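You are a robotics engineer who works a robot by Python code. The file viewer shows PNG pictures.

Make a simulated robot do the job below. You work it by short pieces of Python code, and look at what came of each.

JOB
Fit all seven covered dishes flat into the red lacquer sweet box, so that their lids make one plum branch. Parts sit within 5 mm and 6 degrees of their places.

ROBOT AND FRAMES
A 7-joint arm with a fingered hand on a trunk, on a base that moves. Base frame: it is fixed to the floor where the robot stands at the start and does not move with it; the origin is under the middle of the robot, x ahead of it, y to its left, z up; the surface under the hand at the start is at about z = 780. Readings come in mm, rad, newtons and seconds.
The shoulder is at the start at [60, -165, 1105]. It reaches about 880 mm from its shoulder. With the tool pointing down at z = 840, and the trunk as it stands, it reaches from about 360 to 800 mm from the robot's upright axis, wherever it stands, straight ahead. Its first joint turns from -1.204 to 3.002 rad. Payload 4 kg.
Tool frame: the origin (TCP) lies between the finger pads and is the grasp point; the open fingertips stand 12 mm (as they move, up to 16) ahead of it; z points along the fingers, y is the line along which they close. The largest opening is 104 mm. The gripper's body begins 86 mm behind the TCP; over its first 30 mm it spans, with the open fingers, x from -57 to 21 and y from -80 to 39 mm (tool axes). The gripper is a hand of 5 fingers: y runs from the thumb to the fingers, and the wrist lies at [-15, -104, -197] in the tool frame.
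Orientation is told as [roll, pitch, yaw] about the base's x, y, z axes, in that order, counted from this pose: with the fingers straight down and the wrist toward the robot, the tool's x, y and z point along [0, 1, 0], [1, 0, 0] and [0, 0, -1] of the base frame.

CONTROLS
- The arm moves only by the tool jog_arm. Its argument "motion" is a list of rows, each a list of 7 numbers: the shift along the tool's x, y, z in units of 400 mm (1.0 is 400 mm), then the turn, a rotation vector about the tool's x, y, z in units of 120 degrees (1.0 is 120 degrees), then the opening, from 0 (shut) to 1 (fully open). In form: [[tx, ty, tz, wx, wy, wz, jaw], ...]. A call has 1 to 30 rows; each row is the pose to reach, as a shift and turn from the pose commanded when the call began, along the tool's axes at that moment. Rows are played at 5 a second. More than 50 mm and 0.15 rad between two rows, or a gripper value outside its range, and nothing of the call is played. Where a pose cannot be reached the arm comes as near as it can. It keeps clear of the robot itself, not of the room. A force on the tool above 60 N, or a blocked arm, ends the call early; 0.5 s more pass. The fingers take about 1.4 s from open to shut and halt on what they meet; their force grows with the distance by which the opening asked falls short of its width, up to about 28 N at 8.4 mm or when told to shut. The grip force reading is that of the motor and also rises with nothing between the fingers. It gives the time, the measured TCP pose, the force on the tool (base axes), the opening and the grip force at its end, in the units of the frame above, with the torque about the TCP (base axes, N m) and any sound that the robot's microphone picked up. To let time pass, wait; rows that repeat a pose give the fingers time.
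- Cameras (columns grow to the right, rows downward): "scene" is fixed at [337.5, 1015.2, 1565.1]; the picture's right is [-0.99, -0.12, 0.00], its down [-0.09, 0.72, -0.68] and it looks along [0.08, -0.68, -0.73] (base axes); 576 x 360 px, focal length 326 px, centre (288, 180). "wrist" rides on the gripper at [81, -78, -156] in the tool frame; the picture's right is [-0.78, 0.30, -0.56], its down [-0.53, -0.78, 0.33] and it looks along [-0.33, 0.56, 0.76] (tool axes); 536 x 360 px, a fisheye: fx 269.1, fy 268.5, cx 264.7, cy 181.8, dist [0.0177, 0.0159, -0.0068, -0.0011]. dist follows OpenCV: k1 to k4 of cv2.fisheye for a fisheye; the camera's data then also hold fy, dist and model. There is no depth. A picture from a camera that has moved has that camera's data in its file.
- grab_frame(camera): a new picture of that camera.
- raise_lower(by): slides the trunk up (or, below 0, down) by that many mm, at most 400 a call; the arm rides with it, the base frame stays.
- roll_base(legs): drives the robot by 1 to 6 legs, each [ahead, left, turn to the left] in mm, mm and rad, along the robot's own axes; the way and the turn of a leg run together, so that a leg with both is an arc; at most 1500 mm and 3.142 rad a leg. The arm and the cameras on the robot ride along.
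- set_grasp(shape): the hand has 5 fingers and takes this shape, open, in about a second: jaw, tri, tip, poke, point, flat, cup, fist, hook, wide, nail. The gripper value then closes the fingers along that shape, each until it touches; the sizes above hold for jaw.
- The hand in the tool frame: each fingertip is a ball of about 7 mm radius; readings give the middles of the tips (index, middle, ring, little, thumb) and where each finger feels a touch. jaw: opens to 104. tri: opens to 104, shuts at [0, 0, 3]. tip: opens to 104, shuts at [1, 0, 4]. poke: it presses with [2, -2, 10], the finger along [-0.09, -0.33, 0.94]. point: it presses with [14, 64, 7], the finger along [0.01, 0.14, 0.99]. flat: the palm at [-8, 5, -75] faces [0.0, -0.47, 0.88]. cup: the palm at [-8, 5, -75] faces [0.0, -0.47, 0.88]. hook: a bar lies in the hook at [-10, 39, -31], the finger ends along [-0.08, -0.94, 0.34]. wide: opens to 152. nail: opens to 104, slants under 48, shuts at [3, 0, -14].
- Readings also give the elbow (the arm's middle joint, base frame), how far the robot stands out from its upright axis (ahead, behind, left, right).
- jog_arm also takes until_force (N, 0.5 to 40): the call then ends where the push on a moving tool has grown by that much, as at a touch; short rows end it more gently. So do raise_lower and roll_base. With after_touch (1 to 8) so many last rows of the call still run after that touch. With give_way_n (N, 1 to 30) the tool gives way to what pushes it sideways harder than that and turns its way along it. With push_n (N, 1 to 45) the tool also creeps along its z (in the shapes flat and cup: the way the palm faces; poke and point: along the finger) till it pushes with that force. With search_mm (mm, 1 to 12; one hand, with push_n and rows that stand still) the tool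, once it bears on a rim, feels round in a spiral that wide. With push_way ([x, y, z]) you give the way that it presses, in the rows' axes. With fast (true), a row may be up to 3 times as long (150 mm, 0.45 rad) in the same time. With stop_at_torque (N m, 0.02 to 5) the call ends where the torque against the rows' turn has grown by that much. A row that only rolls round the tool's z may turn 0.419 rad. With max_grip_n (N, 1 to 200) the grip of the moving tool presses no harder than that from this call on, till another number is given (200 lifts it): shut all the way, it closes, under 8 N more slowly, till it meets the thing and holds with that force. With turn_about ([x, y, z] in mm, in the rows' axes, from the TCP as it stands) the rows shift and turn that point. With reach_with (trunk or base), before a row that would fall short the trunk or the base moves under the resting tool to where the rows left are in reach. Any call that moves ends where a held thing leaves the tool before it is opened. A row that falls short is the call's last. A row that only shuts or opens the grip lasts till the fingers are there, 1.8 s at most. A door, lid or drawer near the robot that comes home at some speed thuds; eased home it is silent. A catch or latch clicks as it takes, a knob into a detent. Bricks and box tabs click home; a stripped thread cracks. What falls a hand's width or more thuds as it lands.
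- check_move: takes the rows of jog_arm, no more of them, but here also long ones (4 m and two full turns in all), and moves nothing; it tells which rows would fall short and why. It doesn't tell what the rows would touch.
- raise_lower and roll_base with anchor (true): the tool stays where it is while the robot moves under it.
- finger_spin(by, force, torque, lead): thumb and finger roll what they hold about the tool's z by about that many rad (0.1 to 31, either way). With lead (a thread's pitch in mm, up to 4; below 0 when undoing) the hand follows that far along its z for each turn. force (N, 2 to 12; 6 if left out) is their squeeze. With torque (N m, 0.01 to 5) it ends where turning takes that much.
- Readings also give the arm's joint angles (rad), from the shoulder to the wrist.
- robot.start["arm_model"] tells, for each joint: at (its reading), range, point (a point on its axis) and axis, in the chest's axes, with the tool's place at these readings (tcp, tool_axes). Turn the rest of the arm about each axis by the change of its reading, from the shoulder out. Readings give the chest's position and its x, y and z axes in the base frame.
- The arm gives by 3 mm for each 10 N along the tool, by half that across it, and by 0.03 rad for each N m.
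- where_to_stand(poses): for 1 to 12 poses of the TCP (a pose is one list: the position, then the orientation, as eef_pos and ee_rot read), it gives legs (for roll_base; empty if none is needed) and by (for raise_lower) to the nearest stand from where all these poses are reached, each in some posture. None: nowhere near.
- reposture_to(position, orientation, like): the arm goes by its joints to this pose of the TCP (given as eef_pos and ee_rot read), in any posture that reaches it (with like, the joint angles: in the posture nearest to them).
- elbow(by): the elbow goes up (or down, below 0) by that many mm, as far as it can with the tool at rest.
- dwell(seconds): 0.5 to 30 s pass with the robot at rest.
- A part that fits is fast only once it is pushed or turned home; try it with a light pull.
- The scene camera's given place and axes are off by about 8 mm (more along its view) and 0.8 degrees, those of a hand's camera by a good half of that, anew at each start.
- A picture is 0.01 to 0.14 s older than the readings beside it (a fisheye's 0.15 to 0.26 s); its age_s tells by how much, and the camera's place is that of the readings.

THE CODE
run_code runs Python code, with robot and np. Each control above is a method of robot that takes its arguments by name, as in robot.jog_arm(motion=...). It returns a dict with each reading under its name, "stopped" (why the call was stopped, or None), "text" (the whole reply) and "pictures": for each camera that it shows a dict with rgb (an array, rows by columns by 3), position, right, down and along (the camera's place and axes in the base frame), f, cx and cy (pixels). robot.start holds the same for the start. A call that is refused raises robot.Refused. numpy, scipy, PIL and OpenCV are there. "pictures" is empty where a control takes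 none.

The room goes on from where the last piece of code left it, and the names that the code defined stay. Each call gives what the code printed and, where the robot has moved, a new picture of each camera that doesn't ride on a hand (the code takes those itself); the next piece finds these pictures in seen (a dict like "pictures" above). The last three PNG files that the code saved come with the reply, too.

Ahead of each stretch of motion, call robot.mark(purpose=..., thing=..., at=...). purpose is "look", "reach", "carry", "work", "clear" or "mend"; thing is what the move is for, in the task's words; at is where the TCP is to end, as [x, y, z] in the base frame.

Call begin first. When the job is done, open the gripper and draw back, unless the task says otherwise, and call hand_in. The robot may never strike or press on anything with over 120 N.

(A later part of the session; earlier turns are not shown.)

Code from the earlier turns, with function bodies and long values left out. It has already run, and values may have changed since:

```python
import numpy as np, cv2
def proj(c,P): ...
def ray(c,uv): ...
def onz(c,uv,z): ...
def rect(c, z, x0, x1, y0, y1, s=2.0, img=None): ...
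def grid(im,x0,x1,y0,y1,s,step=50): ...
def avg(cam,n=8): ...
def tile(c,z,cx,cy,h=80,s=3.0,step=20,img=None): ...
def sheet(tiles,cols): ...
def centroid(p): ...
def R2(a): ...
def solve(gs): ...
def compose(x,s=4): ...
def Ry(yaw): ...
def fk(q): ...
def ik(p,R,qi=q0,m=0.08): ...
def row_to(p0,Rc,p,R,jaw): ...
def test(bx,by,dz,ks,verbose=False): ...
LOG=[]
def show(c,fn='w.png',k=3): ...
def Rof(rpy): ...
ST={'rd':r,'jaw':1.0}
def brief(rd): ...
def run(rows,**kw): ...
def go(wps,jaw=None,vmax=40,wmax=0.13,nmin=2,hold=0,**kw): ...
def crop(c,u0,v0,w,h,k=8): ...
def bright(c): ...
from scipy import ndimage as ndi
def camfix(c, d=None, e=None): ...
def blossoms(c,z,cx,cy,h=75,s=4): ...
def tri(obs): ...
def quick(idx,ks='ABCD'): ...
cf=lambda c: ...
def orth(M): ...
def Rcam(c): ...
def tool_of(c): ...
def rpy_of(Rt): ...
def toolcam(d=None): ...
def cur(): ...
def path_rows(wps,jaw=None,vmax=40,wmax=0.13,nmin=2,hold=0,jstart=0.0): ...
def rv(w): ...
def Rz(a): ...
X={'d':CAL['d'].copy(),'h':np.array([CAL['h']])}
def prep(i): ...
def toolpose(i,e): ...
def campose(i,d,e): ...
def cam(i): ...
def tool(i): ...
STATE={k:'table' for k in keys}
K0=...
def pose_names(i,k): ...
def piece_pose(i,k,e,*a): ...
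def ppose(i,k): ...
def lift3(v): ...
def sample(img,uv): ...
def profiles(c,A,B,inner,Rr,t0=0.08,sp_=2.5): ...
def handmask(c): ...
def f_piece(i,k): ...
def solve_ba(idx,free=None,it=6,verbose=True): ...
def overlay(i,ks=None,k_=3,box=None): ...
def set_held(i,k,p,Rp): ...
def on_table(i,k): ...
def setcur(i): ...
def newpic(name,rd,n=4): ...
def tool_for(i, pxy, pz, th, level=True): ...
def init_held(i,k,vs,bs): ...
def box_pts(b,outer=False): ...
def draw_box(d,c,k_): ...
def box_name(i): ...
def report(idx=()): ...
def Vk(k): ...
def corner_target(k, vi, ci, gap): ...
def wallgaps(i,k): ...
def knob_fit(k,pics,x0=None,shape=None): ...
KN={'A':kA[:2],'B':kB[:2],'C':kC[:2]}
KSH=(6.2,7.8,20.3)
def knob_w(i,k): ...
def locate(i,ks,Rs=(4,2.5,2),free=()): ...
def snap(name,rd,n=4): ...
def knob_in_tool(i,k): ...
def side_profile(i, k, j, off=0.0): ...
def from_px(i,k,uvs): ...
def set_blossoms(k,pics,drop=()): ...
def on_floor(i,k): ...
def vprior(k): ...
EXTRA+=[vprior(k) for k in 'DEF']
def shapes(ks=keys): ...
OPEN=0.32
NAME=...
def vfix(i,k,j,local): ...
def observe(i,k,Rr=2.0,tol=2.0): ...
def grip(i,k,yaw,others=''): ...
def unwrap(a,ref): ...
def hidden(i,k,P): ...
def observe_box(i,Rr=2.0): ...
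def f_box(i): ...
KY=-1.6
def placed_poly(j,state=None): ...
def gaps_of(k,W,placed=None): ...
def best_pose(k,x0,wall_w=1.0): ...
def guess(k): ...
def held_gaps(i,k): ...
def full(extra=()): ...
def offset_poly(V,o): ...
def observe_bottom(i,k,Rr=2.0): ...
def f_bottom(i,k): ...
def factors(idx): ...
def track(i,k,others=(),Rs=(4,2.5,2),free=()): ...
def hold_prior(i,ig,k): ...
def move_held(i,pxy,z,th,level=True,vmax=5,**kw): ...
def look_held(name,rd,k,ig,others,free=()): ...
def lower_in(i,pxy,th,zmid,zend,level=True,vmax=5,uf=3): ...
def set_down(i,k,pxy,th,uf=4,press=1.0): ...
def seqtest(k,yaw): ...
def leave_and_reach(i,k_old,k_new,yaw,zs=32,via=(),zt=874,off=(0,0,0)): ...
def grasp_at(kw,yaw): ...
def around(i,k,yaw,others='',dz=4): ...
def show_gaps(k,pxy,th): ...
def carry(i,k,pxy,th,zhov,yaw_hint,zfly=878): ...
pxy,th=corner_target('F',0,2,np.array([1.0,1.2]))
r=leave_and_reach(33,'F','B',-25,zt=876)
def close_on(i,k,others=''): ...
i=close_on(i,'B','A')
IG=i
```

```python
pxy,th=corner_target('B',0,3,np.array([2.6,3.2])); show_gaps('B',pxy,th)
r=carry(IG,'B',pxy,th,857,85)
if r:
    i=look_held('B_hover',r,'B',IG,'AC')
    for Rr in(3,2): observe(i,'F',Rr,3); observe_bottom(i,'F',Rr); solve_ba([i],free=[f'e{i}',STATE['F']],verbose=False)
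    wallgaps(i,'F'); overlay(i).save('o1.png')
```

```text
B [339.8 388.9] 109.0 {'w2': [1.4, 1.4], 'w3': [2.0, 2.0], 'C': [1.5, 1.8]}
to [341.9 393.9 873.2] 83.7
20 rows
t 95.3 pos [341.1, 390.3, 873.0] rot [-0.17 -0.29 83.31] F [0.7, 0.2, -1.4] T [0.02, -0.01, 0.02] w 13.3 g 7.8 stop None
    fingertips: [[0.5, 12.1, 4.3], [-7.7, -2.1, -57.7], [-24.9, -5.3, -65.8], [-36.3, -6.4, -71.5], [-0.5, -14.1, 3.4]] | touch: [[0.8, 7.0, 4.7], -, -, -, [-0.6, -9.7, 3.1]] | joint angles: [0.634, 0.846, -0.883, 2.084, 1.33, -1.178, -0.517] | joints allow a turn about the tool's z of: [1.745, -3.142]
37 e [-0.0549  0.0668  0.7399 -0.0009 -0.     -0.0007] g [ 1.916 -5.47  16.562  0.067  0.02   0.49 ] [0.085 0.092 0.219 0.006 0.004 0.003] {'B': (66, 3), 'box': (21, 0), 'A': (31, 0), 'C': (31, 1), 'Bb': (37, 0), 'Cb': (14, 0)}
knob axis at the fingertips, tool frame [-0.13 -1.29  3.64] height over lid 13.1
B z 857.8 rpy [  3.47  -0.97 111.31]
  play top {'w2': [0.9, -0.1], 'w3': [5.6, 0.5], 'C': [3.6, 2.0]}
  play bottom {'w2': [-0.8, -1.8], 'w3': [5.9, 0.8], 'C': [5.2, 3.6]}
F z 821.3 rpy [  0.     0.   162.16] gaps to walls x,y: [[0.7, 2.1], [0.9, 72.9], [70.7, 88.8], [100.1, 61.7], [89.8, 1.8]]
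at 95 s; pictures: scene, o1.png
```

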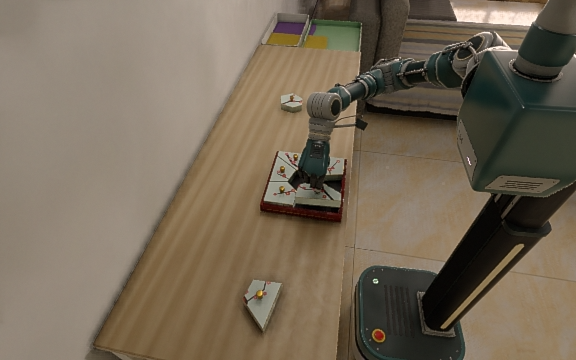

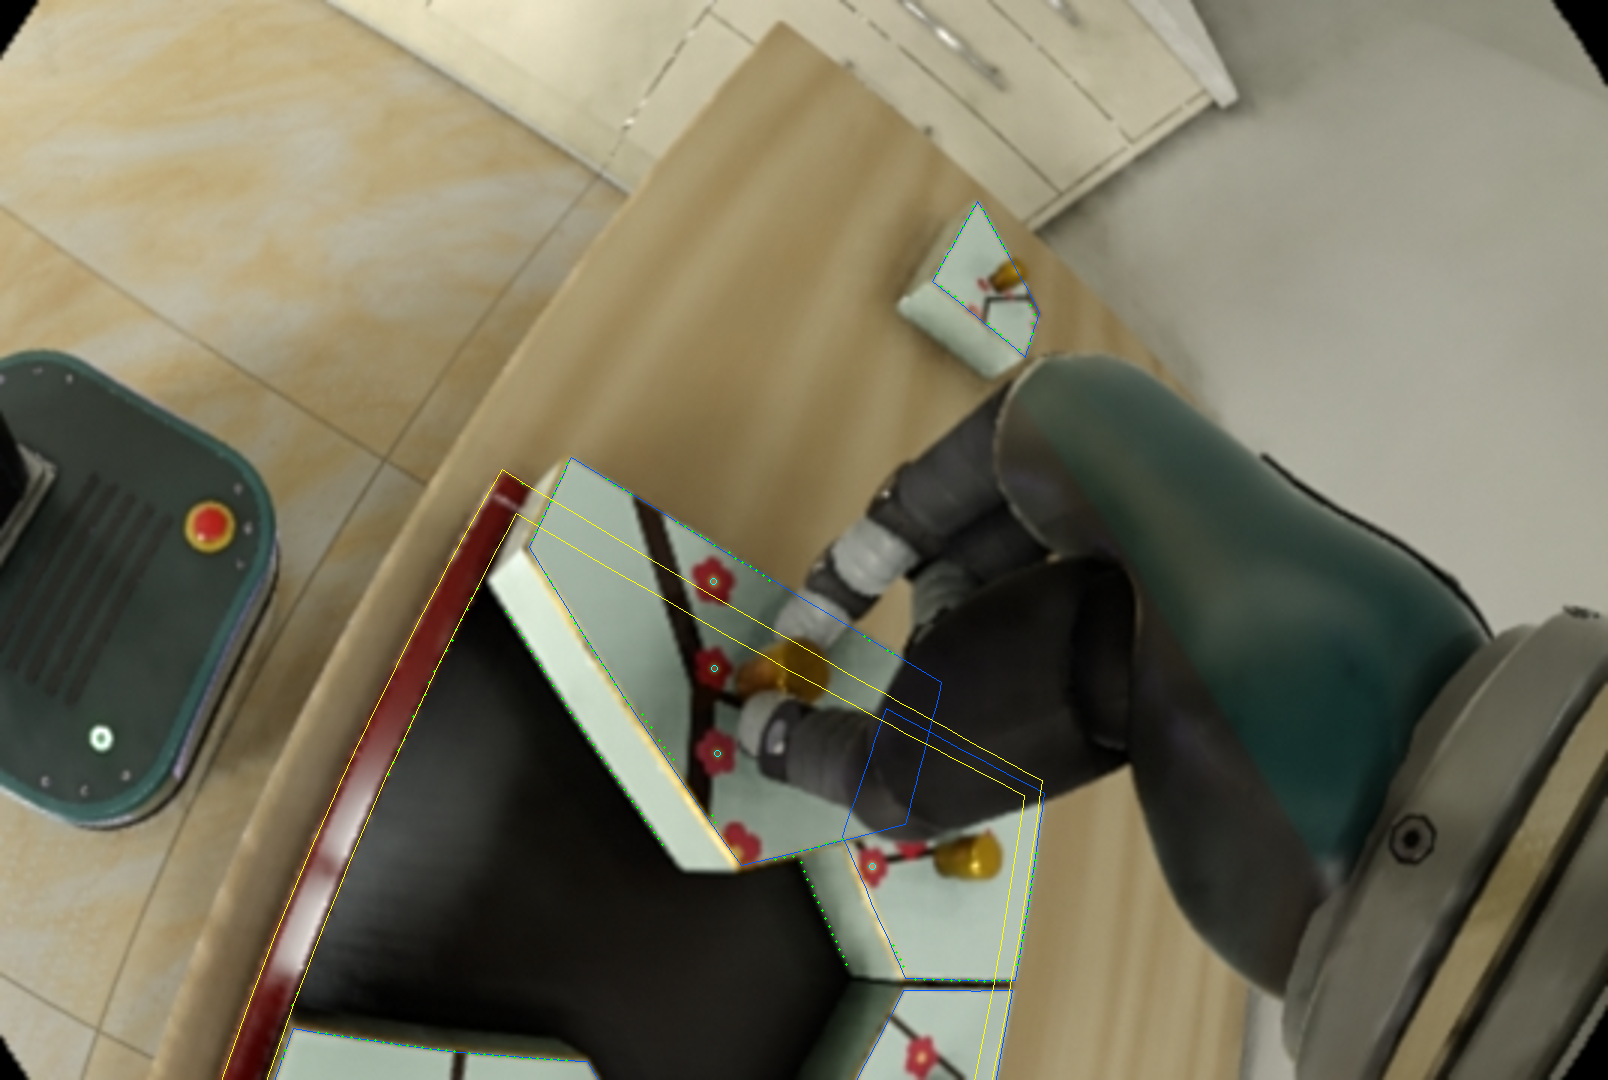

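```python
for Rr in(3,2): observe(37,'E',Rr,3); observe_bottom(37,'E',Rr); solve_ba([37],free=['e37',STATE['E']],verbose=False)
full([37]); hb=X['hb'][0]
for k in 'CDEF': wallgaps(37,k)
pxy,th=corner_target('B',0,3,np.array([2.6,3.4])); show_gaps('B',pxy,th)
r=move_held(37,pxy,hb+28.5,th,hold=1)
i=look_held('B_low',r,'B',IG,'ACEF'); overlay(i,box=(120,130,380,360),k_=5).save('o1.png')
```

```text
cost 1615.5 it 3
d [-3.7199  8.0058  5.0826  0.0057  0.0115 -0.0058] [0.4216 0.3477 0.6476 0.0007 0.0006 0.0008] h [809.2] [0.8]
box [379.942 311.633  -0.059 110.259 110.475 810.65    9.788] [0.246 0.233 0.001 0.13  0.12  0.823 0.161]
37 [-0.0059  0.0517  0.5769 -0.0006 -0.     -0.0005] {'B': (66, 3), 'box': (21, 0), 'A': (31, 0), 'C': (31, 1), 'Bb': (37, 0), 'Cb': (14, 0), 'F': (34, 0), 'E': (28, 1)} [ 2.192 -5.317 16.353  0.067  0.021  0.489]
hb [821.5] rho [1.15]
C z 821.5 rpy [  0.     0.   -41.39] gaps to walls x,y: [[0.9, 1.0], [1.2, 75.4], [54.3, 84.9], [92.4, 48.1], [86.9, 1.1]]
D z 821.5 rpy [  0.    0.  -19.6] gaps to walls x,y: [[1.7, 24.3], [1.5, 1.4], [95.3, 2.0], [104.1, 62.2], [73.3, 77.7]]
E z 821.5 rpy [ 0.    0.   15.79] gaps to walls x,y: [[1.2, 78.6], [0.3, 29.3], [70.8, 80.7], [53.9, 88.3]]
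F z 821.5 rpy [  0.     0.   162.18] gaps to walls x,y: [[0.8, 2.0], [0.9, 72.9], [70.7, 88.8], [100.1, 61.7], [89.8, 1.8]]
B [339.6 388.8] 109.0 {'w2': [1.4, 1.5], 'w3': [2.2, 2.2], 'C': [1.2, 1.5]}
step [-0.3  0.6 -7.7] [-3.56 -0.81 -2.24]
t 96.4 pos [340.9, 394.5, 866.6] rot [-3.9  -0.8  81.42] F [0.1, 0.2, -1.7] T [-0.04, 0.0, 0.01] w 11.4 g 7.6 stop None
    fingertips: [[1.0, 13.7, 4.0], [-7.7, -2.1, -57.7], [-25.4, -3.4, -65.5], [-36.3, -6.4, -71.5], [0.8, -13.7, 3.3]] | touch: [[1.1, 7.5, 3.7], -, -, -, [0.6, -7.1, 3.3]] | joint angles: [0.592, 0.86, -0.887, 2.126, 1.229, -1.117, -0.48] | joints allow a turn about the tool's z of: [2.443, -3.316]
38 e [-0.7798 -0.344  -0.6797 -0.0012  0.0003  0.0036] g [ 2.486 -4.916 15.906  0.059  0.068  0.454] [0.086 0.092 0.234 0.006 0.004 0.003] {'B': (66, 3), 'box': (38, 0), 'A': (33, 0), 'C': (30, 1), 'E': (26, 1), 'Bb': (37, 0), 'Cb': (15, 0)}
knob axis at the fingertips, tool frame [ 0.43 -0.18  3.69] height over lid 12.6
B z 848.5 rpy [  0.99   2.83 107.43]
  play top {'w2': [1.1, 1.9], 'w3': [-1.3, 2.3], 'C': [0.9, 2.5]}
  play bottom {'w2': [1.1, 1.9], 'w3': [0.1, 3.7], 'C': [0.6, 2.3]}
at 96 s; pictures: scene, o1.png
```

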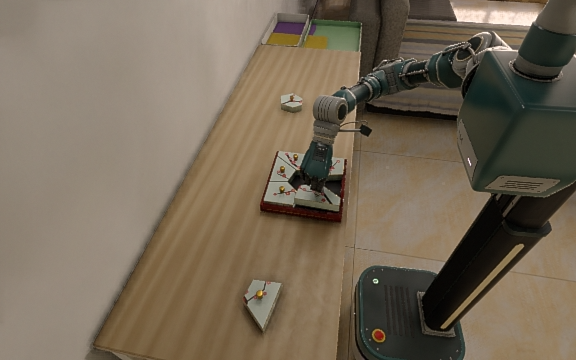

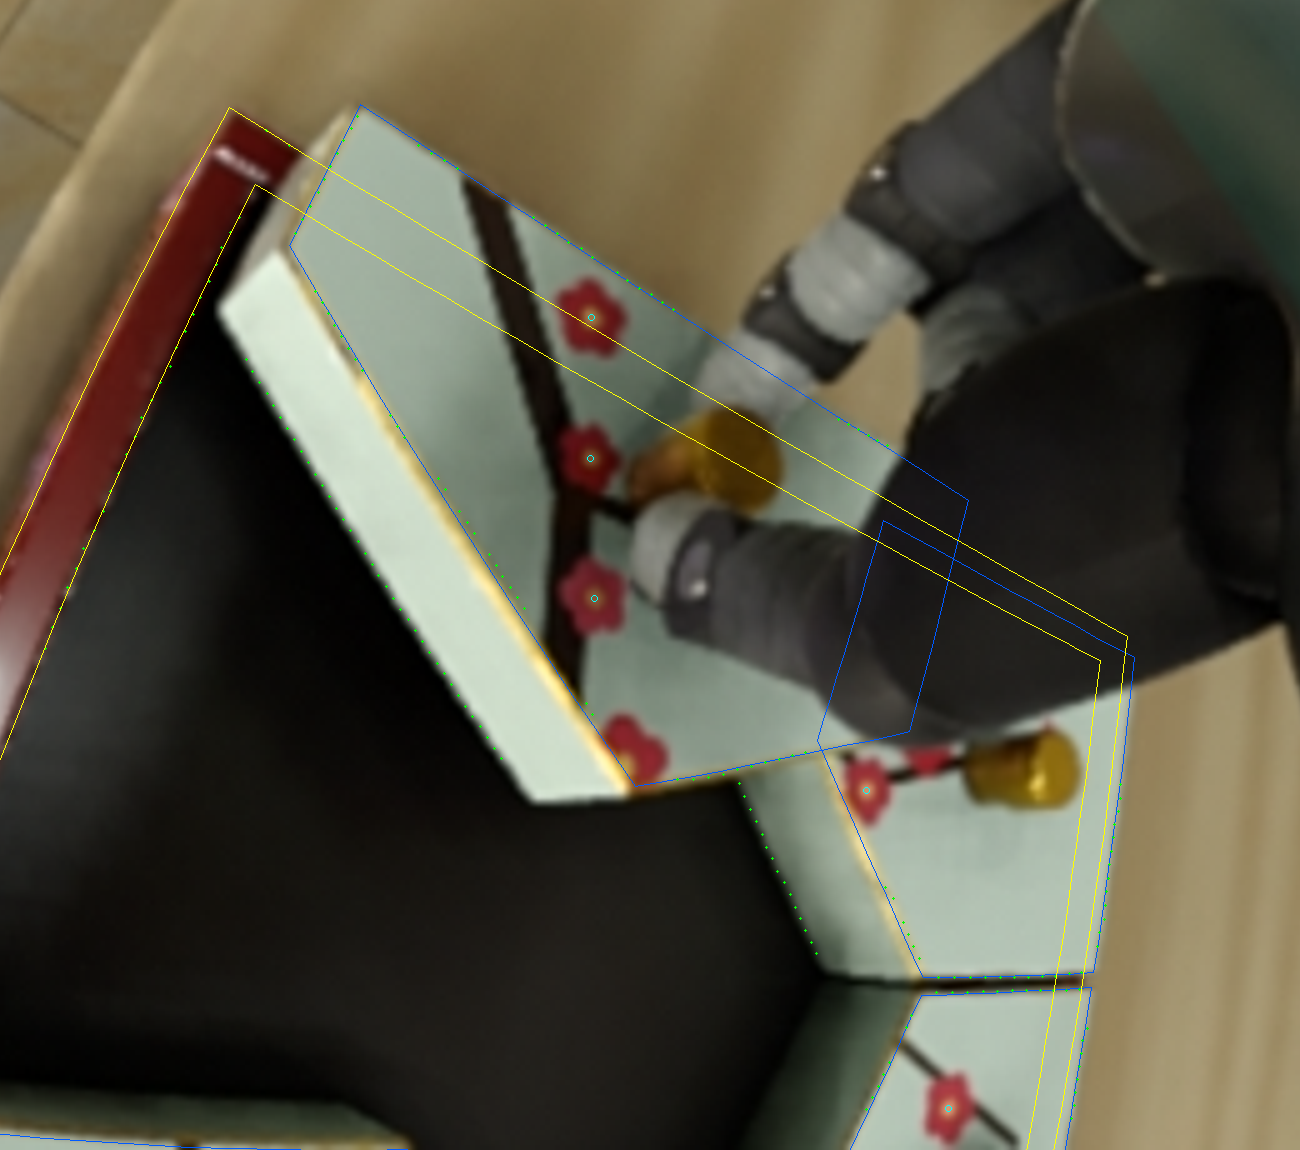

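```python
pxy,th=corner_target('B',0,3,np.array([2.5,3.6])); show_gaps('B',pxy,th)
r=lower_in(38,pxy,th,hb+26,hb+4.5,level=True,uf=2.5)
i=look_held('B_in2',r,'B',IG,'ACEF'); overlay(i,box=(120,130,380,360),k_=5).save('o1.png')
```

```text
B [339.5 388.6] 109.0 {'w2': [1.3, 1.4], 'w3': [2.5, 2.5], 'C': [1.3, 1.6]}
step [ 0.2 -2.8 -0.7] [ 0.35 -2.98  1.59]
t 98.9 pos [341.4, 389.7, 843.3] rot [-3.32 -3.61 83.08] F [-0.4, -0.3, -1.9] T [-0.03, -0.01, 0.0] w 11.8 g 7.2 stop None
    fingertips: [[1.0, 13.7, 4.0], [-7.7, -2.1, -57.7], [-25.4, -3.4, -65.5], [-36.3, -6.4, -71.5], [0.0, -13.9, 2.6]] | touch: [[1.3, 8.0, 3.9], -, -, -, [0.0, -7.9, 2.6]] | joint angles: [0.545, 0.885, -0.901, 2.068, 1.29, -1.021, -0.607] | joints allow a turn about the tool's z of: [2.618, -3.142]
39 e [-0.6082  0.2381  1.2406 -0.0015 -0.0008 -0.0006] g [ 3.055 -5.652 15.198  0.067  0.06   0.44 ] [0.085 0.092 0.223 0.006 0.004 0.003] {'B': (64, 3), 'box': (37, 0), 'A': (30, 0), 'C': (34, 1), 'E': (26, 1), 'Bb': (35, 0), 'Cb': (12, 0)}
knob axis at the fingertips, tool frame [ 0.89 -1.07  3.4 ] height over lid 12.2
B z 827.1 rpy [  0.38  -0.35 108.03]
  play top {'w2': [0.8, 1.3], 'w3': [4.0, 6.2], 'C': [1.0, 2.1]}
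  play bottom {'w2': [0.5, 1.0], 'w3': [3.9, 6.1], 'C': [1.2, 2.3]}
at 99 s; pictures: scene, o1.png
```

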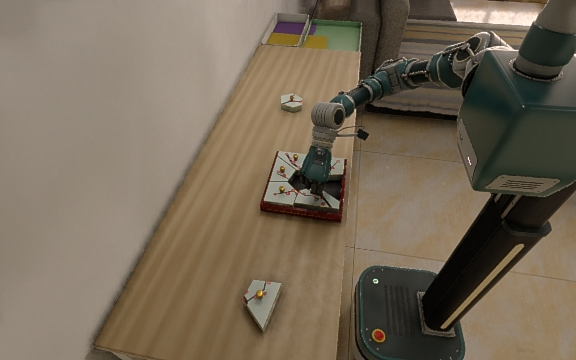

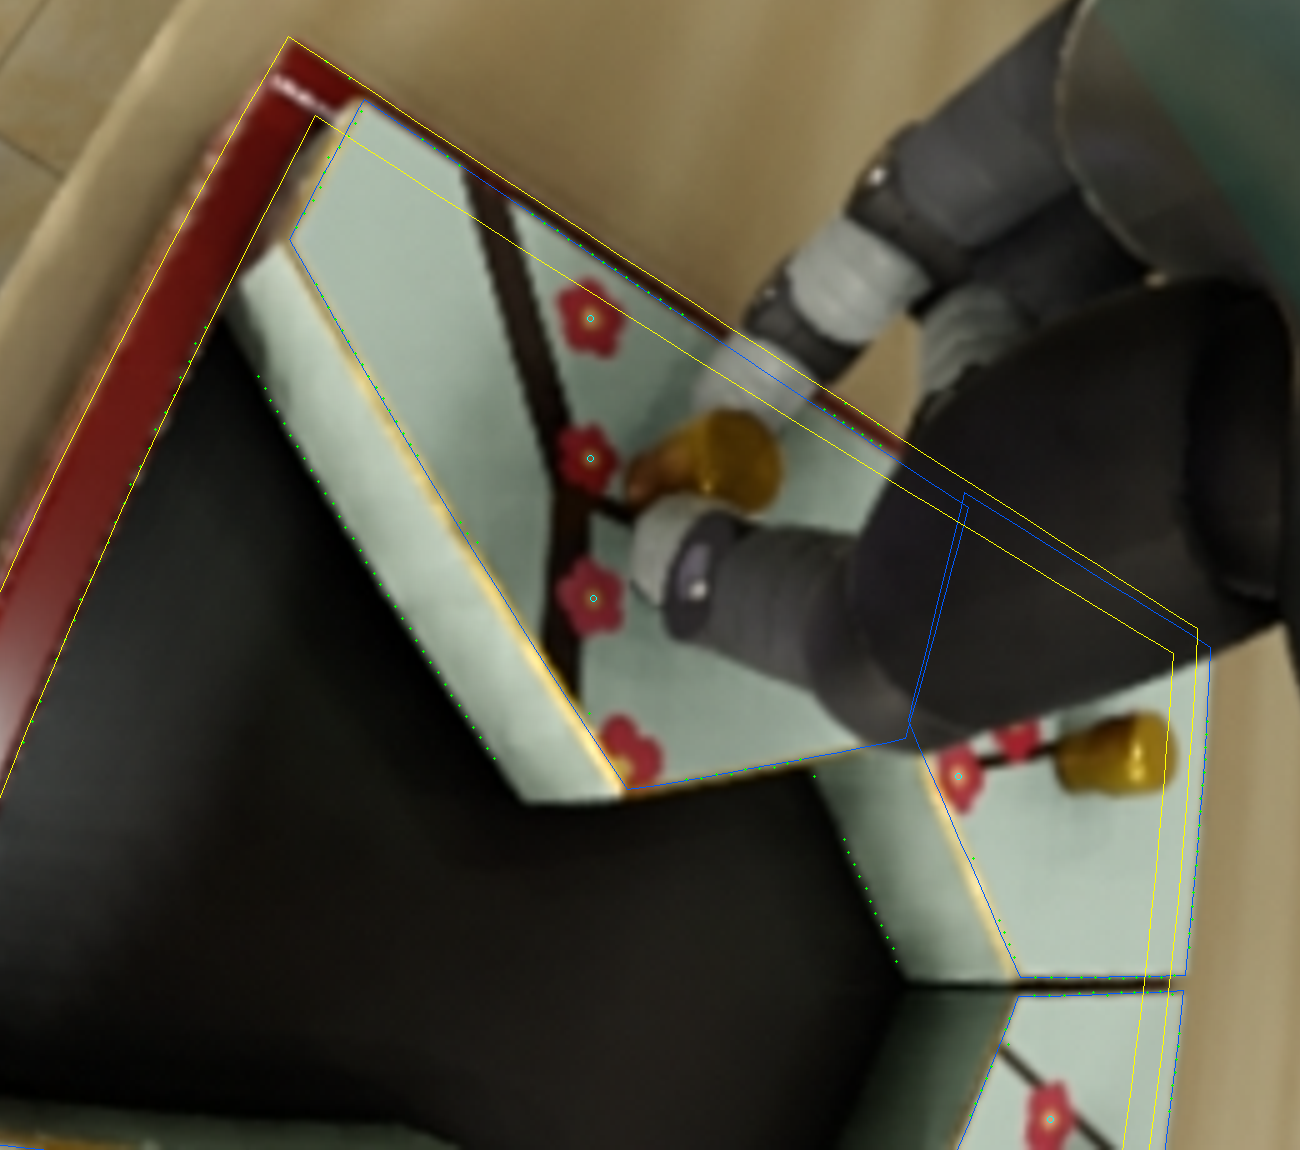

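```python
pxy,th=corner_target('B',0,3,np.array([1.3,0.9]))
r=set_down(39,'B',pxy,th)
i=look_held('B_down',r,'B',IG,'ACEF'); overlay(i,box=(120,130,380,360),k_=5).save('o1.png')
```

```text
step [-0.49  5.49  0.  ] 0.99 -5.5
t 100.3 pos [341.9, 396.2, 838.5] rot [-3.55 -3.84 83.88] F [0.3, -0.9, 3.1] T [-0.05, 0.03, -0.03] w 13.3 g 7.2 stop None
    fingertips: [[0.6, 12.3, 4.0], [-7.7, -2.1, -57.7], [-25.4, -3.4, -65.5], [-36.3, -6.4, -71.5], [-0.2, -13.8, 1.7]] | touch: [[1.0, 6.6, 3.8], -, -, -, [-0.3, -8.1, 3.6]] | joint angles: [0.545, 0.864, -0.911, 2.054, 1.283, -1.019, -0.623] | joints allow a turn about the tool's z of: [2.618, -3.142]
40 e [-0.3113  0.0268  0.379  -0.0004 -0.0003 -0.0004] g [ 2.761 -6.308 14.77   0.062  0.067  0.441] [0.086 0.093 0.226 0.006 0.004 0.004] {'B': (57, 3), 'box': (34, 0), 'A': (28, 0), 'C': (37, 2), 'E': (20, 0), 'Bb': (30, 0), 'Cb': (14, 0)}
knob axis at the fingertips, tool frame [ 0.68 -1.66  3.37] height over lid 11.8
B z 822.2 rpy [  0.14   0.04 108.89]
  play top {'w2': [1.2, 1.2], 'w3': [0.0, 0.3], 'C': [1.6, 2.1]}
  play bottom {'w2': [1.1, 1.2], 'w3': [0.1, 0.4], 'C': [1.7, 2.1]}
at 100 s; pictures: scene, o1.png
```

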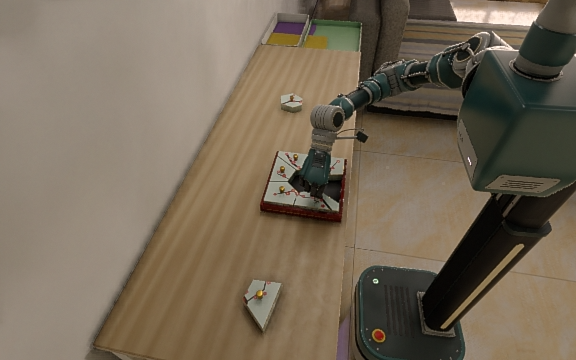

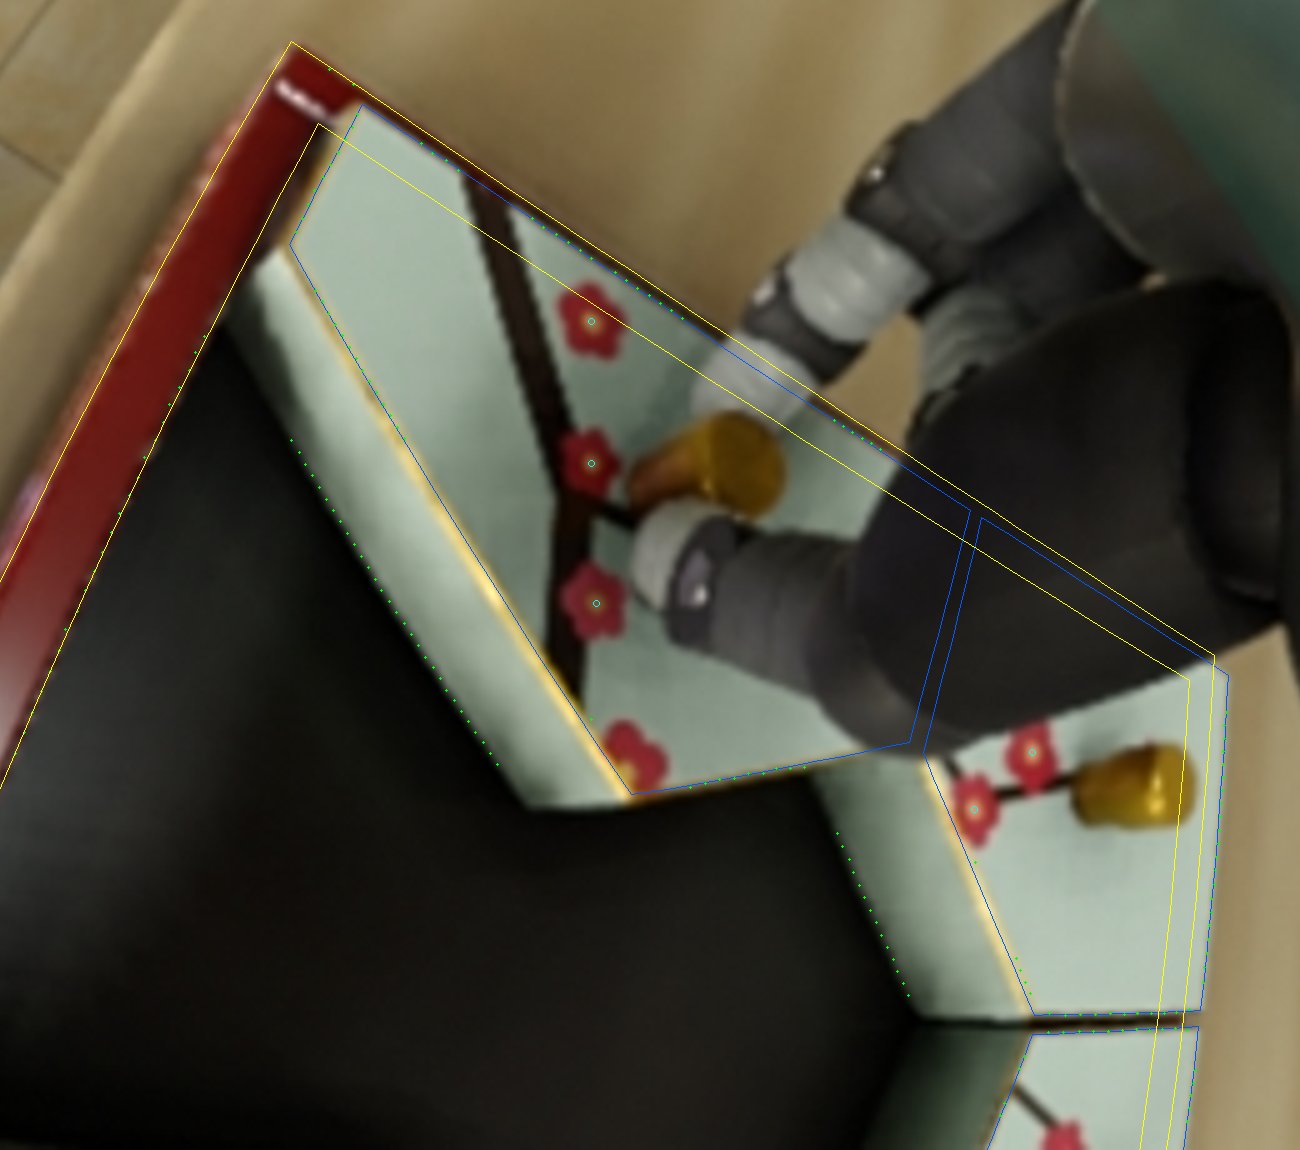

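```python
EXTRA.append(on_floor(40,'B')); full([40]); setcur(40); p0,Rc=cur()
KN['A']=knob_fit('A',[2,3,4,34,35,36],KN['A'],KSH)[:2]; shapes('A')
for y in(0,20,40,60): seqtest('A',y)
```

```text
cost 1859.7 it 3
d [-3.7006  7.979   4.9629  0.0059  0.0116 -0.006 ] [0.4158 0.3284 0.6204 0.0007 0.0005 0.0008] h [809.3] [0.7]
box [380.027 311.65   -0.059 110.155 110.471 810.636   9.851] [0.224 0.213 0.001 0.125 0.119 0.802 0.16 ]
40 [-0.0661  0.0991  0.0923 -0.0002 -0.0007 -0.0005] {'B': (57, 3), 'box': (34, 0), 'A': (28, 0), 'C': (37, 2), 'E': (20, 0), 'Bb': (30, 0), 'Cb': (14, 0)} [ 2.661 -6.153 14.879  0.061  0.065  0.441]
hb [821.6] rho [1.05]
A knob [ 0.56 -1.75  6.2   7.8  20.3 ] [25, 39, 45, 40, 50, 52] 0.48
A [-3.5  0.6] 5708 [ 83.2  51.5  70.8 112.9] knob [ 0.56393787 -1.75359829]
A 0 13 would fall short: row 6 (row 6: joint 4 at its end (1 is at the shoulder); short by 5.0 mm and 0.0 rad; another posture of the arm reaches the last pose; with reach_with the robot looks for a place from which the rows are in reach) 
   [ 0.82 -0.25 -1.24  1.21  0.09 -1.5   1.24] [ 0.64  1.06 -1.32  2.41  0.26 -1.24  1.21]
A 20 33 every row is in reach 
   [ 0.76 -0.17 -1.15  1.3   0.15 -1.33  0.86] [ 0.04  0.9  -0.55  2.36  0.55 -1.14  0.38]
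A 40 53 every row is in reach 
   [ 0.81 -0.09 -1.16  1.32  0.41 -1.16  0.51] [ 0.26  1.06 -0.75  2.27  0.89 -0.94  0.05]
A 60 73 every row is in reach 
   [ 0.99 -0.02 -1.34  1.26  0.84 -0.95  0.19] [ 0.68  1.15 -1.17  2.17  1.29 -0.8  -0.39]
at 100 s; pictures: scene
```

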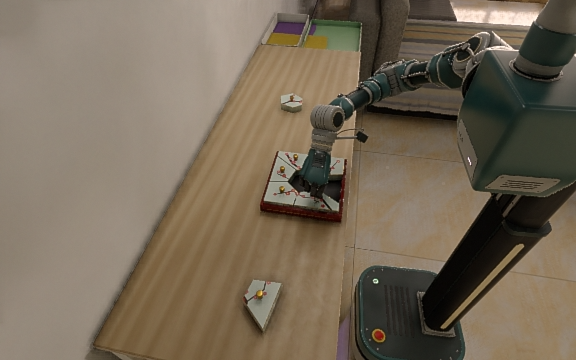

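```python
def leave_and_reach(i,k_old,k_new,yaw,zs=32,via=(),zt=874,off=(0,0,0)):
    p,Rp=ppose(i,k_old); nm=f'p{k_old}{i}'; X[nm]=np.r_[p[:2],np.arctan2(Rp[1,0],Rp[0,0])]
    setcur(i); p0,Rc=cur(); y0=np.degrees(ST['pose'][1][2]); rp0=ST['pose'][1][:2]
    kw=np.r_[K0[k_new]+KN[k_new],X['h'][0]]; pg=grasp_at(kw,yaw); u=(pg-p0)*[1,1,0]
    wps=[(p0+[0,0,22],y0,rp0*0.7),(p0*[1,1,0]+0.12*u+[0,0,zt],y0+0.1*(yaw-y0)),*via,(p0*[1,1,0]+0.85*u+[0,0,zt],y0+0.88*(yaw-y0)),(pg+[0,0,zs]+off,yaw)]
    ST['jaw']=0.25; rows=path_rows(wps,jaw=OPEN,vmax=38,wmax=0.13,hold=1,jstart=0.2)
    chk=robot.check_move(motion=rows)['text']
    if not chk.startswith('every row'): print(chk); ST['jaw']=0; return None
    robot.mark(purpose='clear',thing='covered dish in the box',at=[p0[0],p0[1],p0[2]+25])
    run([[0,0,0,0,0,0,0.25]]); STATE[k_old]=nm
    robot.mark(purpose='reach',thing=NAME[k_new],at=pg.tolist())
    return run(rows)
r=leave_and_reach(40,'B','A',45,zt=876,zs=34)
if r:
    i=newpic('A_in',r); locate(i,'A',Rs=(6,4,2)); overlay(i).save('o1.png')
```

```text
t 102.2 pos [341.6, 396.1, 838.5] rot [-3.44 -3.84 83.71] F [1.0, -0.4, 1.0] T [-0.01, 0.0, 0.01] w 24.9 g 0.1 stop None
    mean force: [0.08, -0.09, 0.25] | fingertips: [[0.8, 19.5, 4.8], [-9.3, -3.2, -49.8], [-25.1, -5.9, -57.2], [-37.6, -6.3, -63.4], [0.3, -20.4, 2.5]] | joint angles: [0.545, 0.866, -0.911, 2.054, 1.283, -1.019, -0.623] | joints allow a turn about the tool's z of: [2.618, -3.142]
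t 105.2 pos [454.5, 696.4, 859.7] rot [-0.06 -0.06 45.44] F [-0.1, 0.4, 0.5] T [0.01, 0.01, -0.03] w 31.3 g 0.0 stop None
    fingertips: [[-0.2, 22.8, 3.8], [-9.5, -2.8, -47.1], [-25.0, -6.4, -54.7], [-35.7, -9.5, -60.7], [-0.2, -24.7, 3.1]] | joint angles: [0.899, -0.063, -1.183, 1.393, 0.536, -1.201, 0.456] | joints allow a turn about the tool's z of: [1.047, -1.396]
41 e [-0.3298  0.7419 -1.2354 -0.0004 -0.0003  0.0006] {'A': (89, 1)} tool [454.4 697.  857.7] [-0.09 -0.06 45.44] []
at 105 s; pictures: scene, o1.png
```

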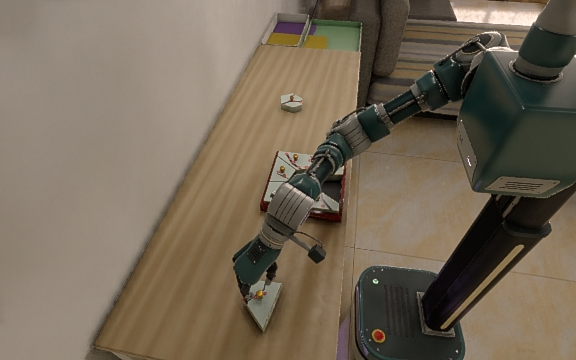

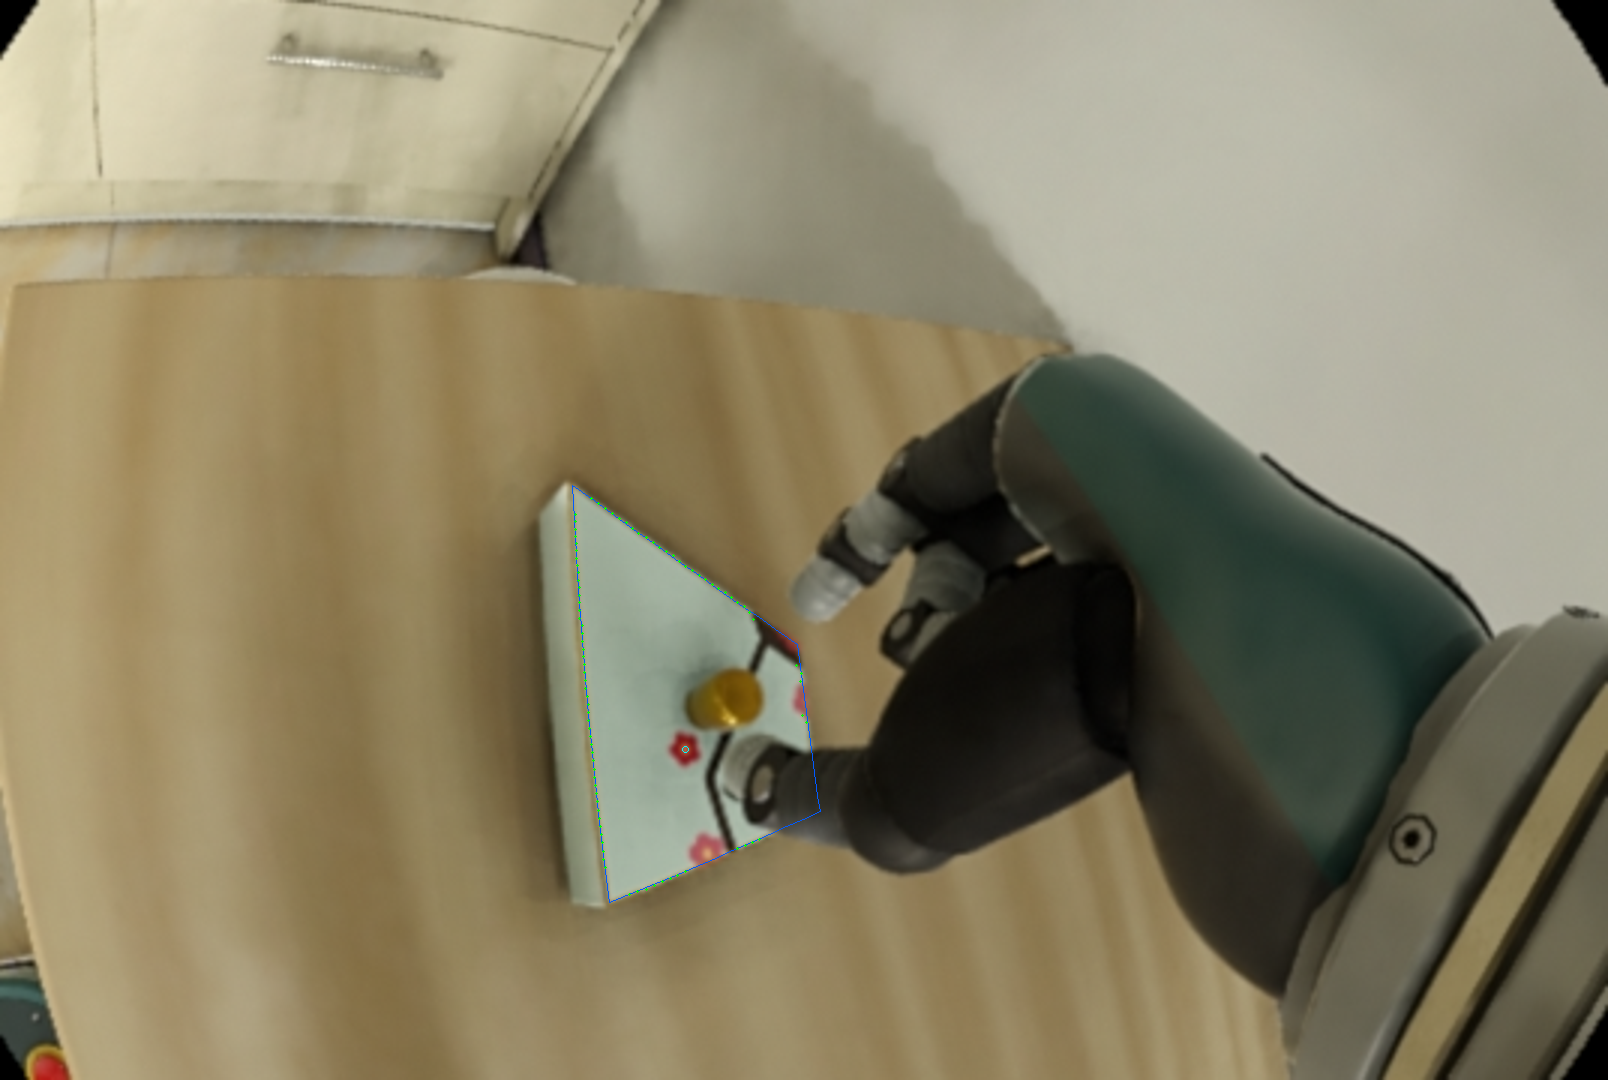

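```python
def blossoms(c,z,cx,cy,h=75,s=4):
    im=rect(c,z,cx-h,cx+h,cy-h,cy+h,s).astype(np.float32)+1
    G=im[...,1]; red=(im[...,0]-im[...,1])/(im[...,0]+im[...,1])-np.maximum(0,(im[...,1]-im[...,2])/(im[...,1]+im[...,2]))
    dog=ndi.gaussian_filter(G,0.7*s)-ndi.gaussian_filter(G,1.5*s)
    mx=(dog==ndi.maximum_filter(dog,int(3*s)))&(dog>1.0); out=[]
    an=np.linspace(0,2*np.pi,16,endpoint=False)
    for v,u in zip(*np.nonzero(mx)):
        if min(u,v)<5*s or max(u,v)>im.shape[0]-5*s: continue
        ring=ndi.map_coordinates(red,[v+3.0*s*np.sin(an),u+3.0*s*np.cos(an)],order=1)
        if np.sort(ring)[4]<0.05 or ring.mean()<0.06 or im[v,u,0]<1.1*im[v,u,2]: continue
        du=0.5*(dog[v,u-1]-dog[v,u+1])/(dog[v,u-1]-2*dog[v,u]+dog[v,u+1]); dv=0.5*(dog[v-1,u]-dog[v+1,u])/(dog[v-1,u]-2*dog[v,u]+dog[v+1,u])
        P=np.array([cx+h-(v+dv+.5)/s,cy+h-(u+du+.5)/s,z]); uv=proj(c,P)
        if 4<uv[0]<532 and 4<uv[1]<356: out.append((P,uv))
    return out
X['BA']=np.r_[X['BA'],onz(cam(41),np.array([707,852])/3-.5,X['h'][0])[:2]-K0['A']]
for j in(34,35,36,41): observe(j,'A',2,2)
print([len(LOG[j]['obs']['A']['bi']) for j in(34,35,36,41)])
full([41]); KN['A']=knob_fit('A',[3,4,35,36,41],KN['A'],KSH)[:2]; shapes('A')
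i=around(41,'A',45,dz=4.5)
i=close_on(i,'A'); IG=i; overlay(i,box=(120,130,380,360),k_=5).save('o1.png')
pxy,th=best_pose('A',guess('A'))
```

```text
[2, 2, 2, 2]
cost 1888.0 it 3
d [-3.7076  7.9749  5.0335  0.0058  0.0117 -0.0059] [0.4146 0.3246 0.6161 0.0006 0.0005 0.0007] h [809.4] [0.7]
box [380.064 311.647  -0.06  110.128 110.443 810.674   9.845] [0.221 0.21  0.001 0.12  0.114 0.801 0.16 ]
41 [-0.2494  0.6546 -1.125  -0.0005 -0.0003  0.0007] {'A': (89, 2)} []
hb [821.6] rho [1.05]
A knob [ 0.57 -1.82  6.2   7.8  20.3 ] [38, 45, 50, 52, 38] 0.45
A [-3.5  0.5] 5706 [ 83.   51.6  70.8 113. ] knob [ 0.56907937 -1.81845422]
to [456.9 696.1 829.4] from [454.4 696.9 857.8]
t 106.2 pos [457.0, 696.1, 830.0] rot [ 0.06 -0.06 45.03] F [0.0, -0.2, -0.8] T [0.01, 0.0, 0.03] w 31.3 g 0.1 stop None
    fingertips: [[-0.2, 22.8, 3.8], [-9.5, -2.8, -47.1], [-25.0, -6.4, -54.7], [-35.7, -9.5, -60.7], [-0.2, -24.7, 3.1]] | joint angles: [0.955, -0.035, -1.321, 1.335, 0.588, -1.08, 0.541] | joints allow a turn about the tool's z of: [1.222, -1.396]
42 e [-0.545  -0.4961  2.8671 -0.0002 -0.0006  0.    ] {'A': (95, 2)} tool [458.3 694.8 831.5] [-0.09 -0.11 44.95] []
knob axis at the fingertips, tool frame [ 2.17 -1.67  3.49] height over lid 18.6
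shift [ 1.73 -0.05  5.81]
t 108.5 pos [455.3, 696.8, 824.2] rot [ 0.06 -0.06 45.03] F [-0.3, 0.4, -0.1] T [0.04, -0.01, 0.0] w 13.0 g 7.6 stop None
    mean force: [0.13, 0.18, 0.21] | fingertips: [[1.4, 11.5, 4.3], [-8.4, -3.8, -52.6], [-24.8, -6.5, -60.0], [-36.3, -6.4, -66.4], [-0.3, -15.3, 3.2]] | touch: [[1.6, 6.5, 4.2], -, -, -, [0.0, -8.9, 3.1]] | joint angles: [0.96, -0.035, -1.346, 1.33, 0.592, -1.063, 0.56] | joints allow a turn about the tool's z of: [1.222, -1.396]
43 e [ 0.      0.     -0.0884 -0.0002 -0.0001  0.    ] g [ 0.672 -1.635 14.001  0.004 -0.001 -0.783] [0.106 0.077 0.205 0.003 0.004 0.003] {'A': (95, 1), 'Ab': (38, 0)}
knob axis at the fingertips, tool frame [-1.06 -2.53  3.51] height over lid 10.5
A best [307.8 333.1] 10.34 {'w2': [1.8, 1.6], 'F': [2.1, 1.5], 'B': [1.4, 1.9]}
at 108 s; pictures: scene, o1.png
```

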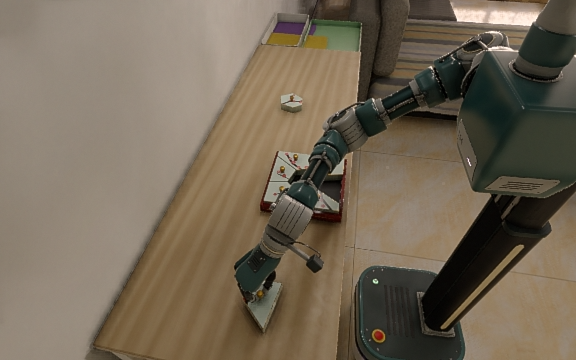

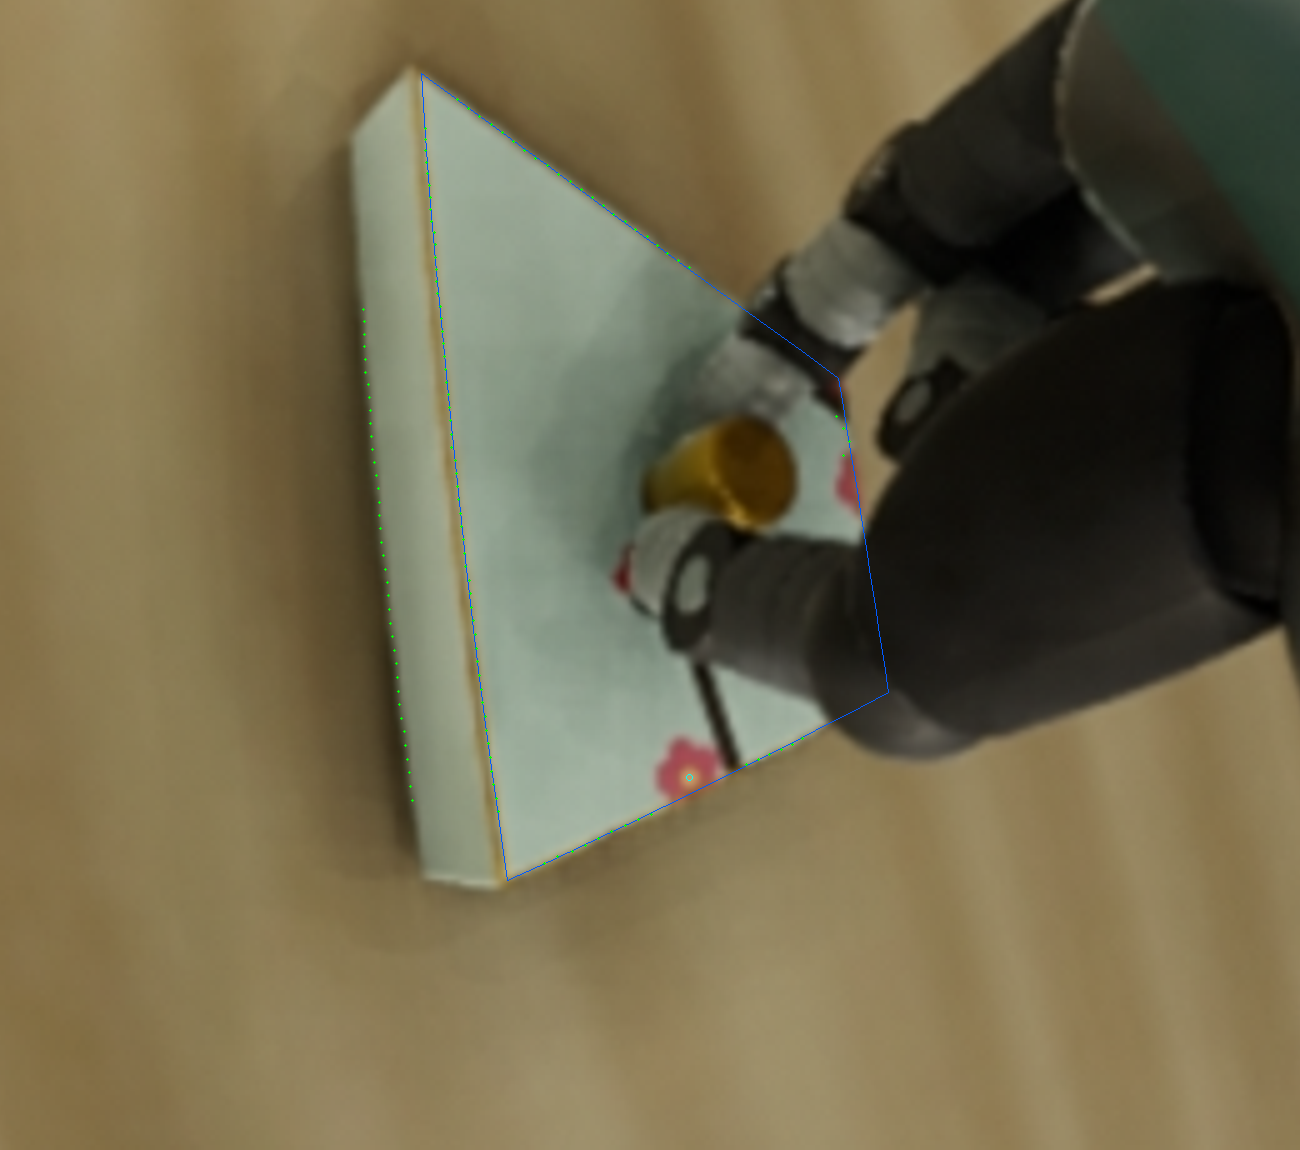

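```python
r=carry(IG,'A',pxy,th,858,55)
if r:
    i=look_held('A_hover',r,'A',IG,'CEFB',free=[STATE['B'],STATE['F']])
    wallgaps(i,'B'); wallgaps(i,'F'); overlay(i).save('o1.png')
```

```text
to [309.3 334.1 872. ] 55.2
17 rows
t 112.2 pos [307.2, 335.1, 871.5] rot [ 0.29  0.06 55.12] F [0.7, -0.6, -1.6] T [0.03, 0.0, 0.02] w 13.0 g 7.5 stop None
    fingertips: [[1.4, 11.5, 4.3], [-8.0, -3.5, -58.6], [-25.2, -4.9, -66.3], [-37.7, -5.6, -69.9], [-0.3, -15.3, 3.2]] | touch: [[0.1, 5.7, 4.0], -, -, -, [-0.4, -8.3, 2.5]] | joint angles: [0.827, 1.216, -1.279, 2.334, 0.991, -0.808, 0.197] | joints allow a turn about the tool's z of: [1.396, -3.665]
44 e [ 0.3548 -0.5843  0.0858 -0.0024 -0.0018  0.0024] g [-0.166 -1.53  14.251 -0.056  0.013 -0.737] [0.126 0.084 0.249 0.005 0.006 0.004] {'A': (89, 1), 'box': (70, 0), 'E': (22, 0), 'F': (34, 3), 'B': (31, 3), 'Ab': (47, 0)}
knob axis at the fingertips, tool frame [-1.29 -2.19  3.41] height over lid 10.7
A z 857.5 rpy [-2.68 -1.35 12.93]
  play top {'w2': [4.1, -1.0], 'F': [3.6, -0.5], 'B': [4.3, 1.1]}
  play bottom {'w2': [5.1, -0.1], 'F': [2.3, -1.8], 'B': [4.6, 1.4]}
B z 821.6 rpy [  0.     0.   108.97] gaps to walls x,y: [[2.5, 1.4], [90.3, 1.5], [96.1, 47.7], [75.0, 73.3], [2.4, 27.1]]
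F z 821.6 rpy [  0.     0.   161.94] gaps to walls x,y: [[0.4, 1.7], [0.8, 72.6], [70.6, 88.1], [99.9, 60.9], [89.4, 1.1]]
at 112 s; pictures: scene, o1.png
```

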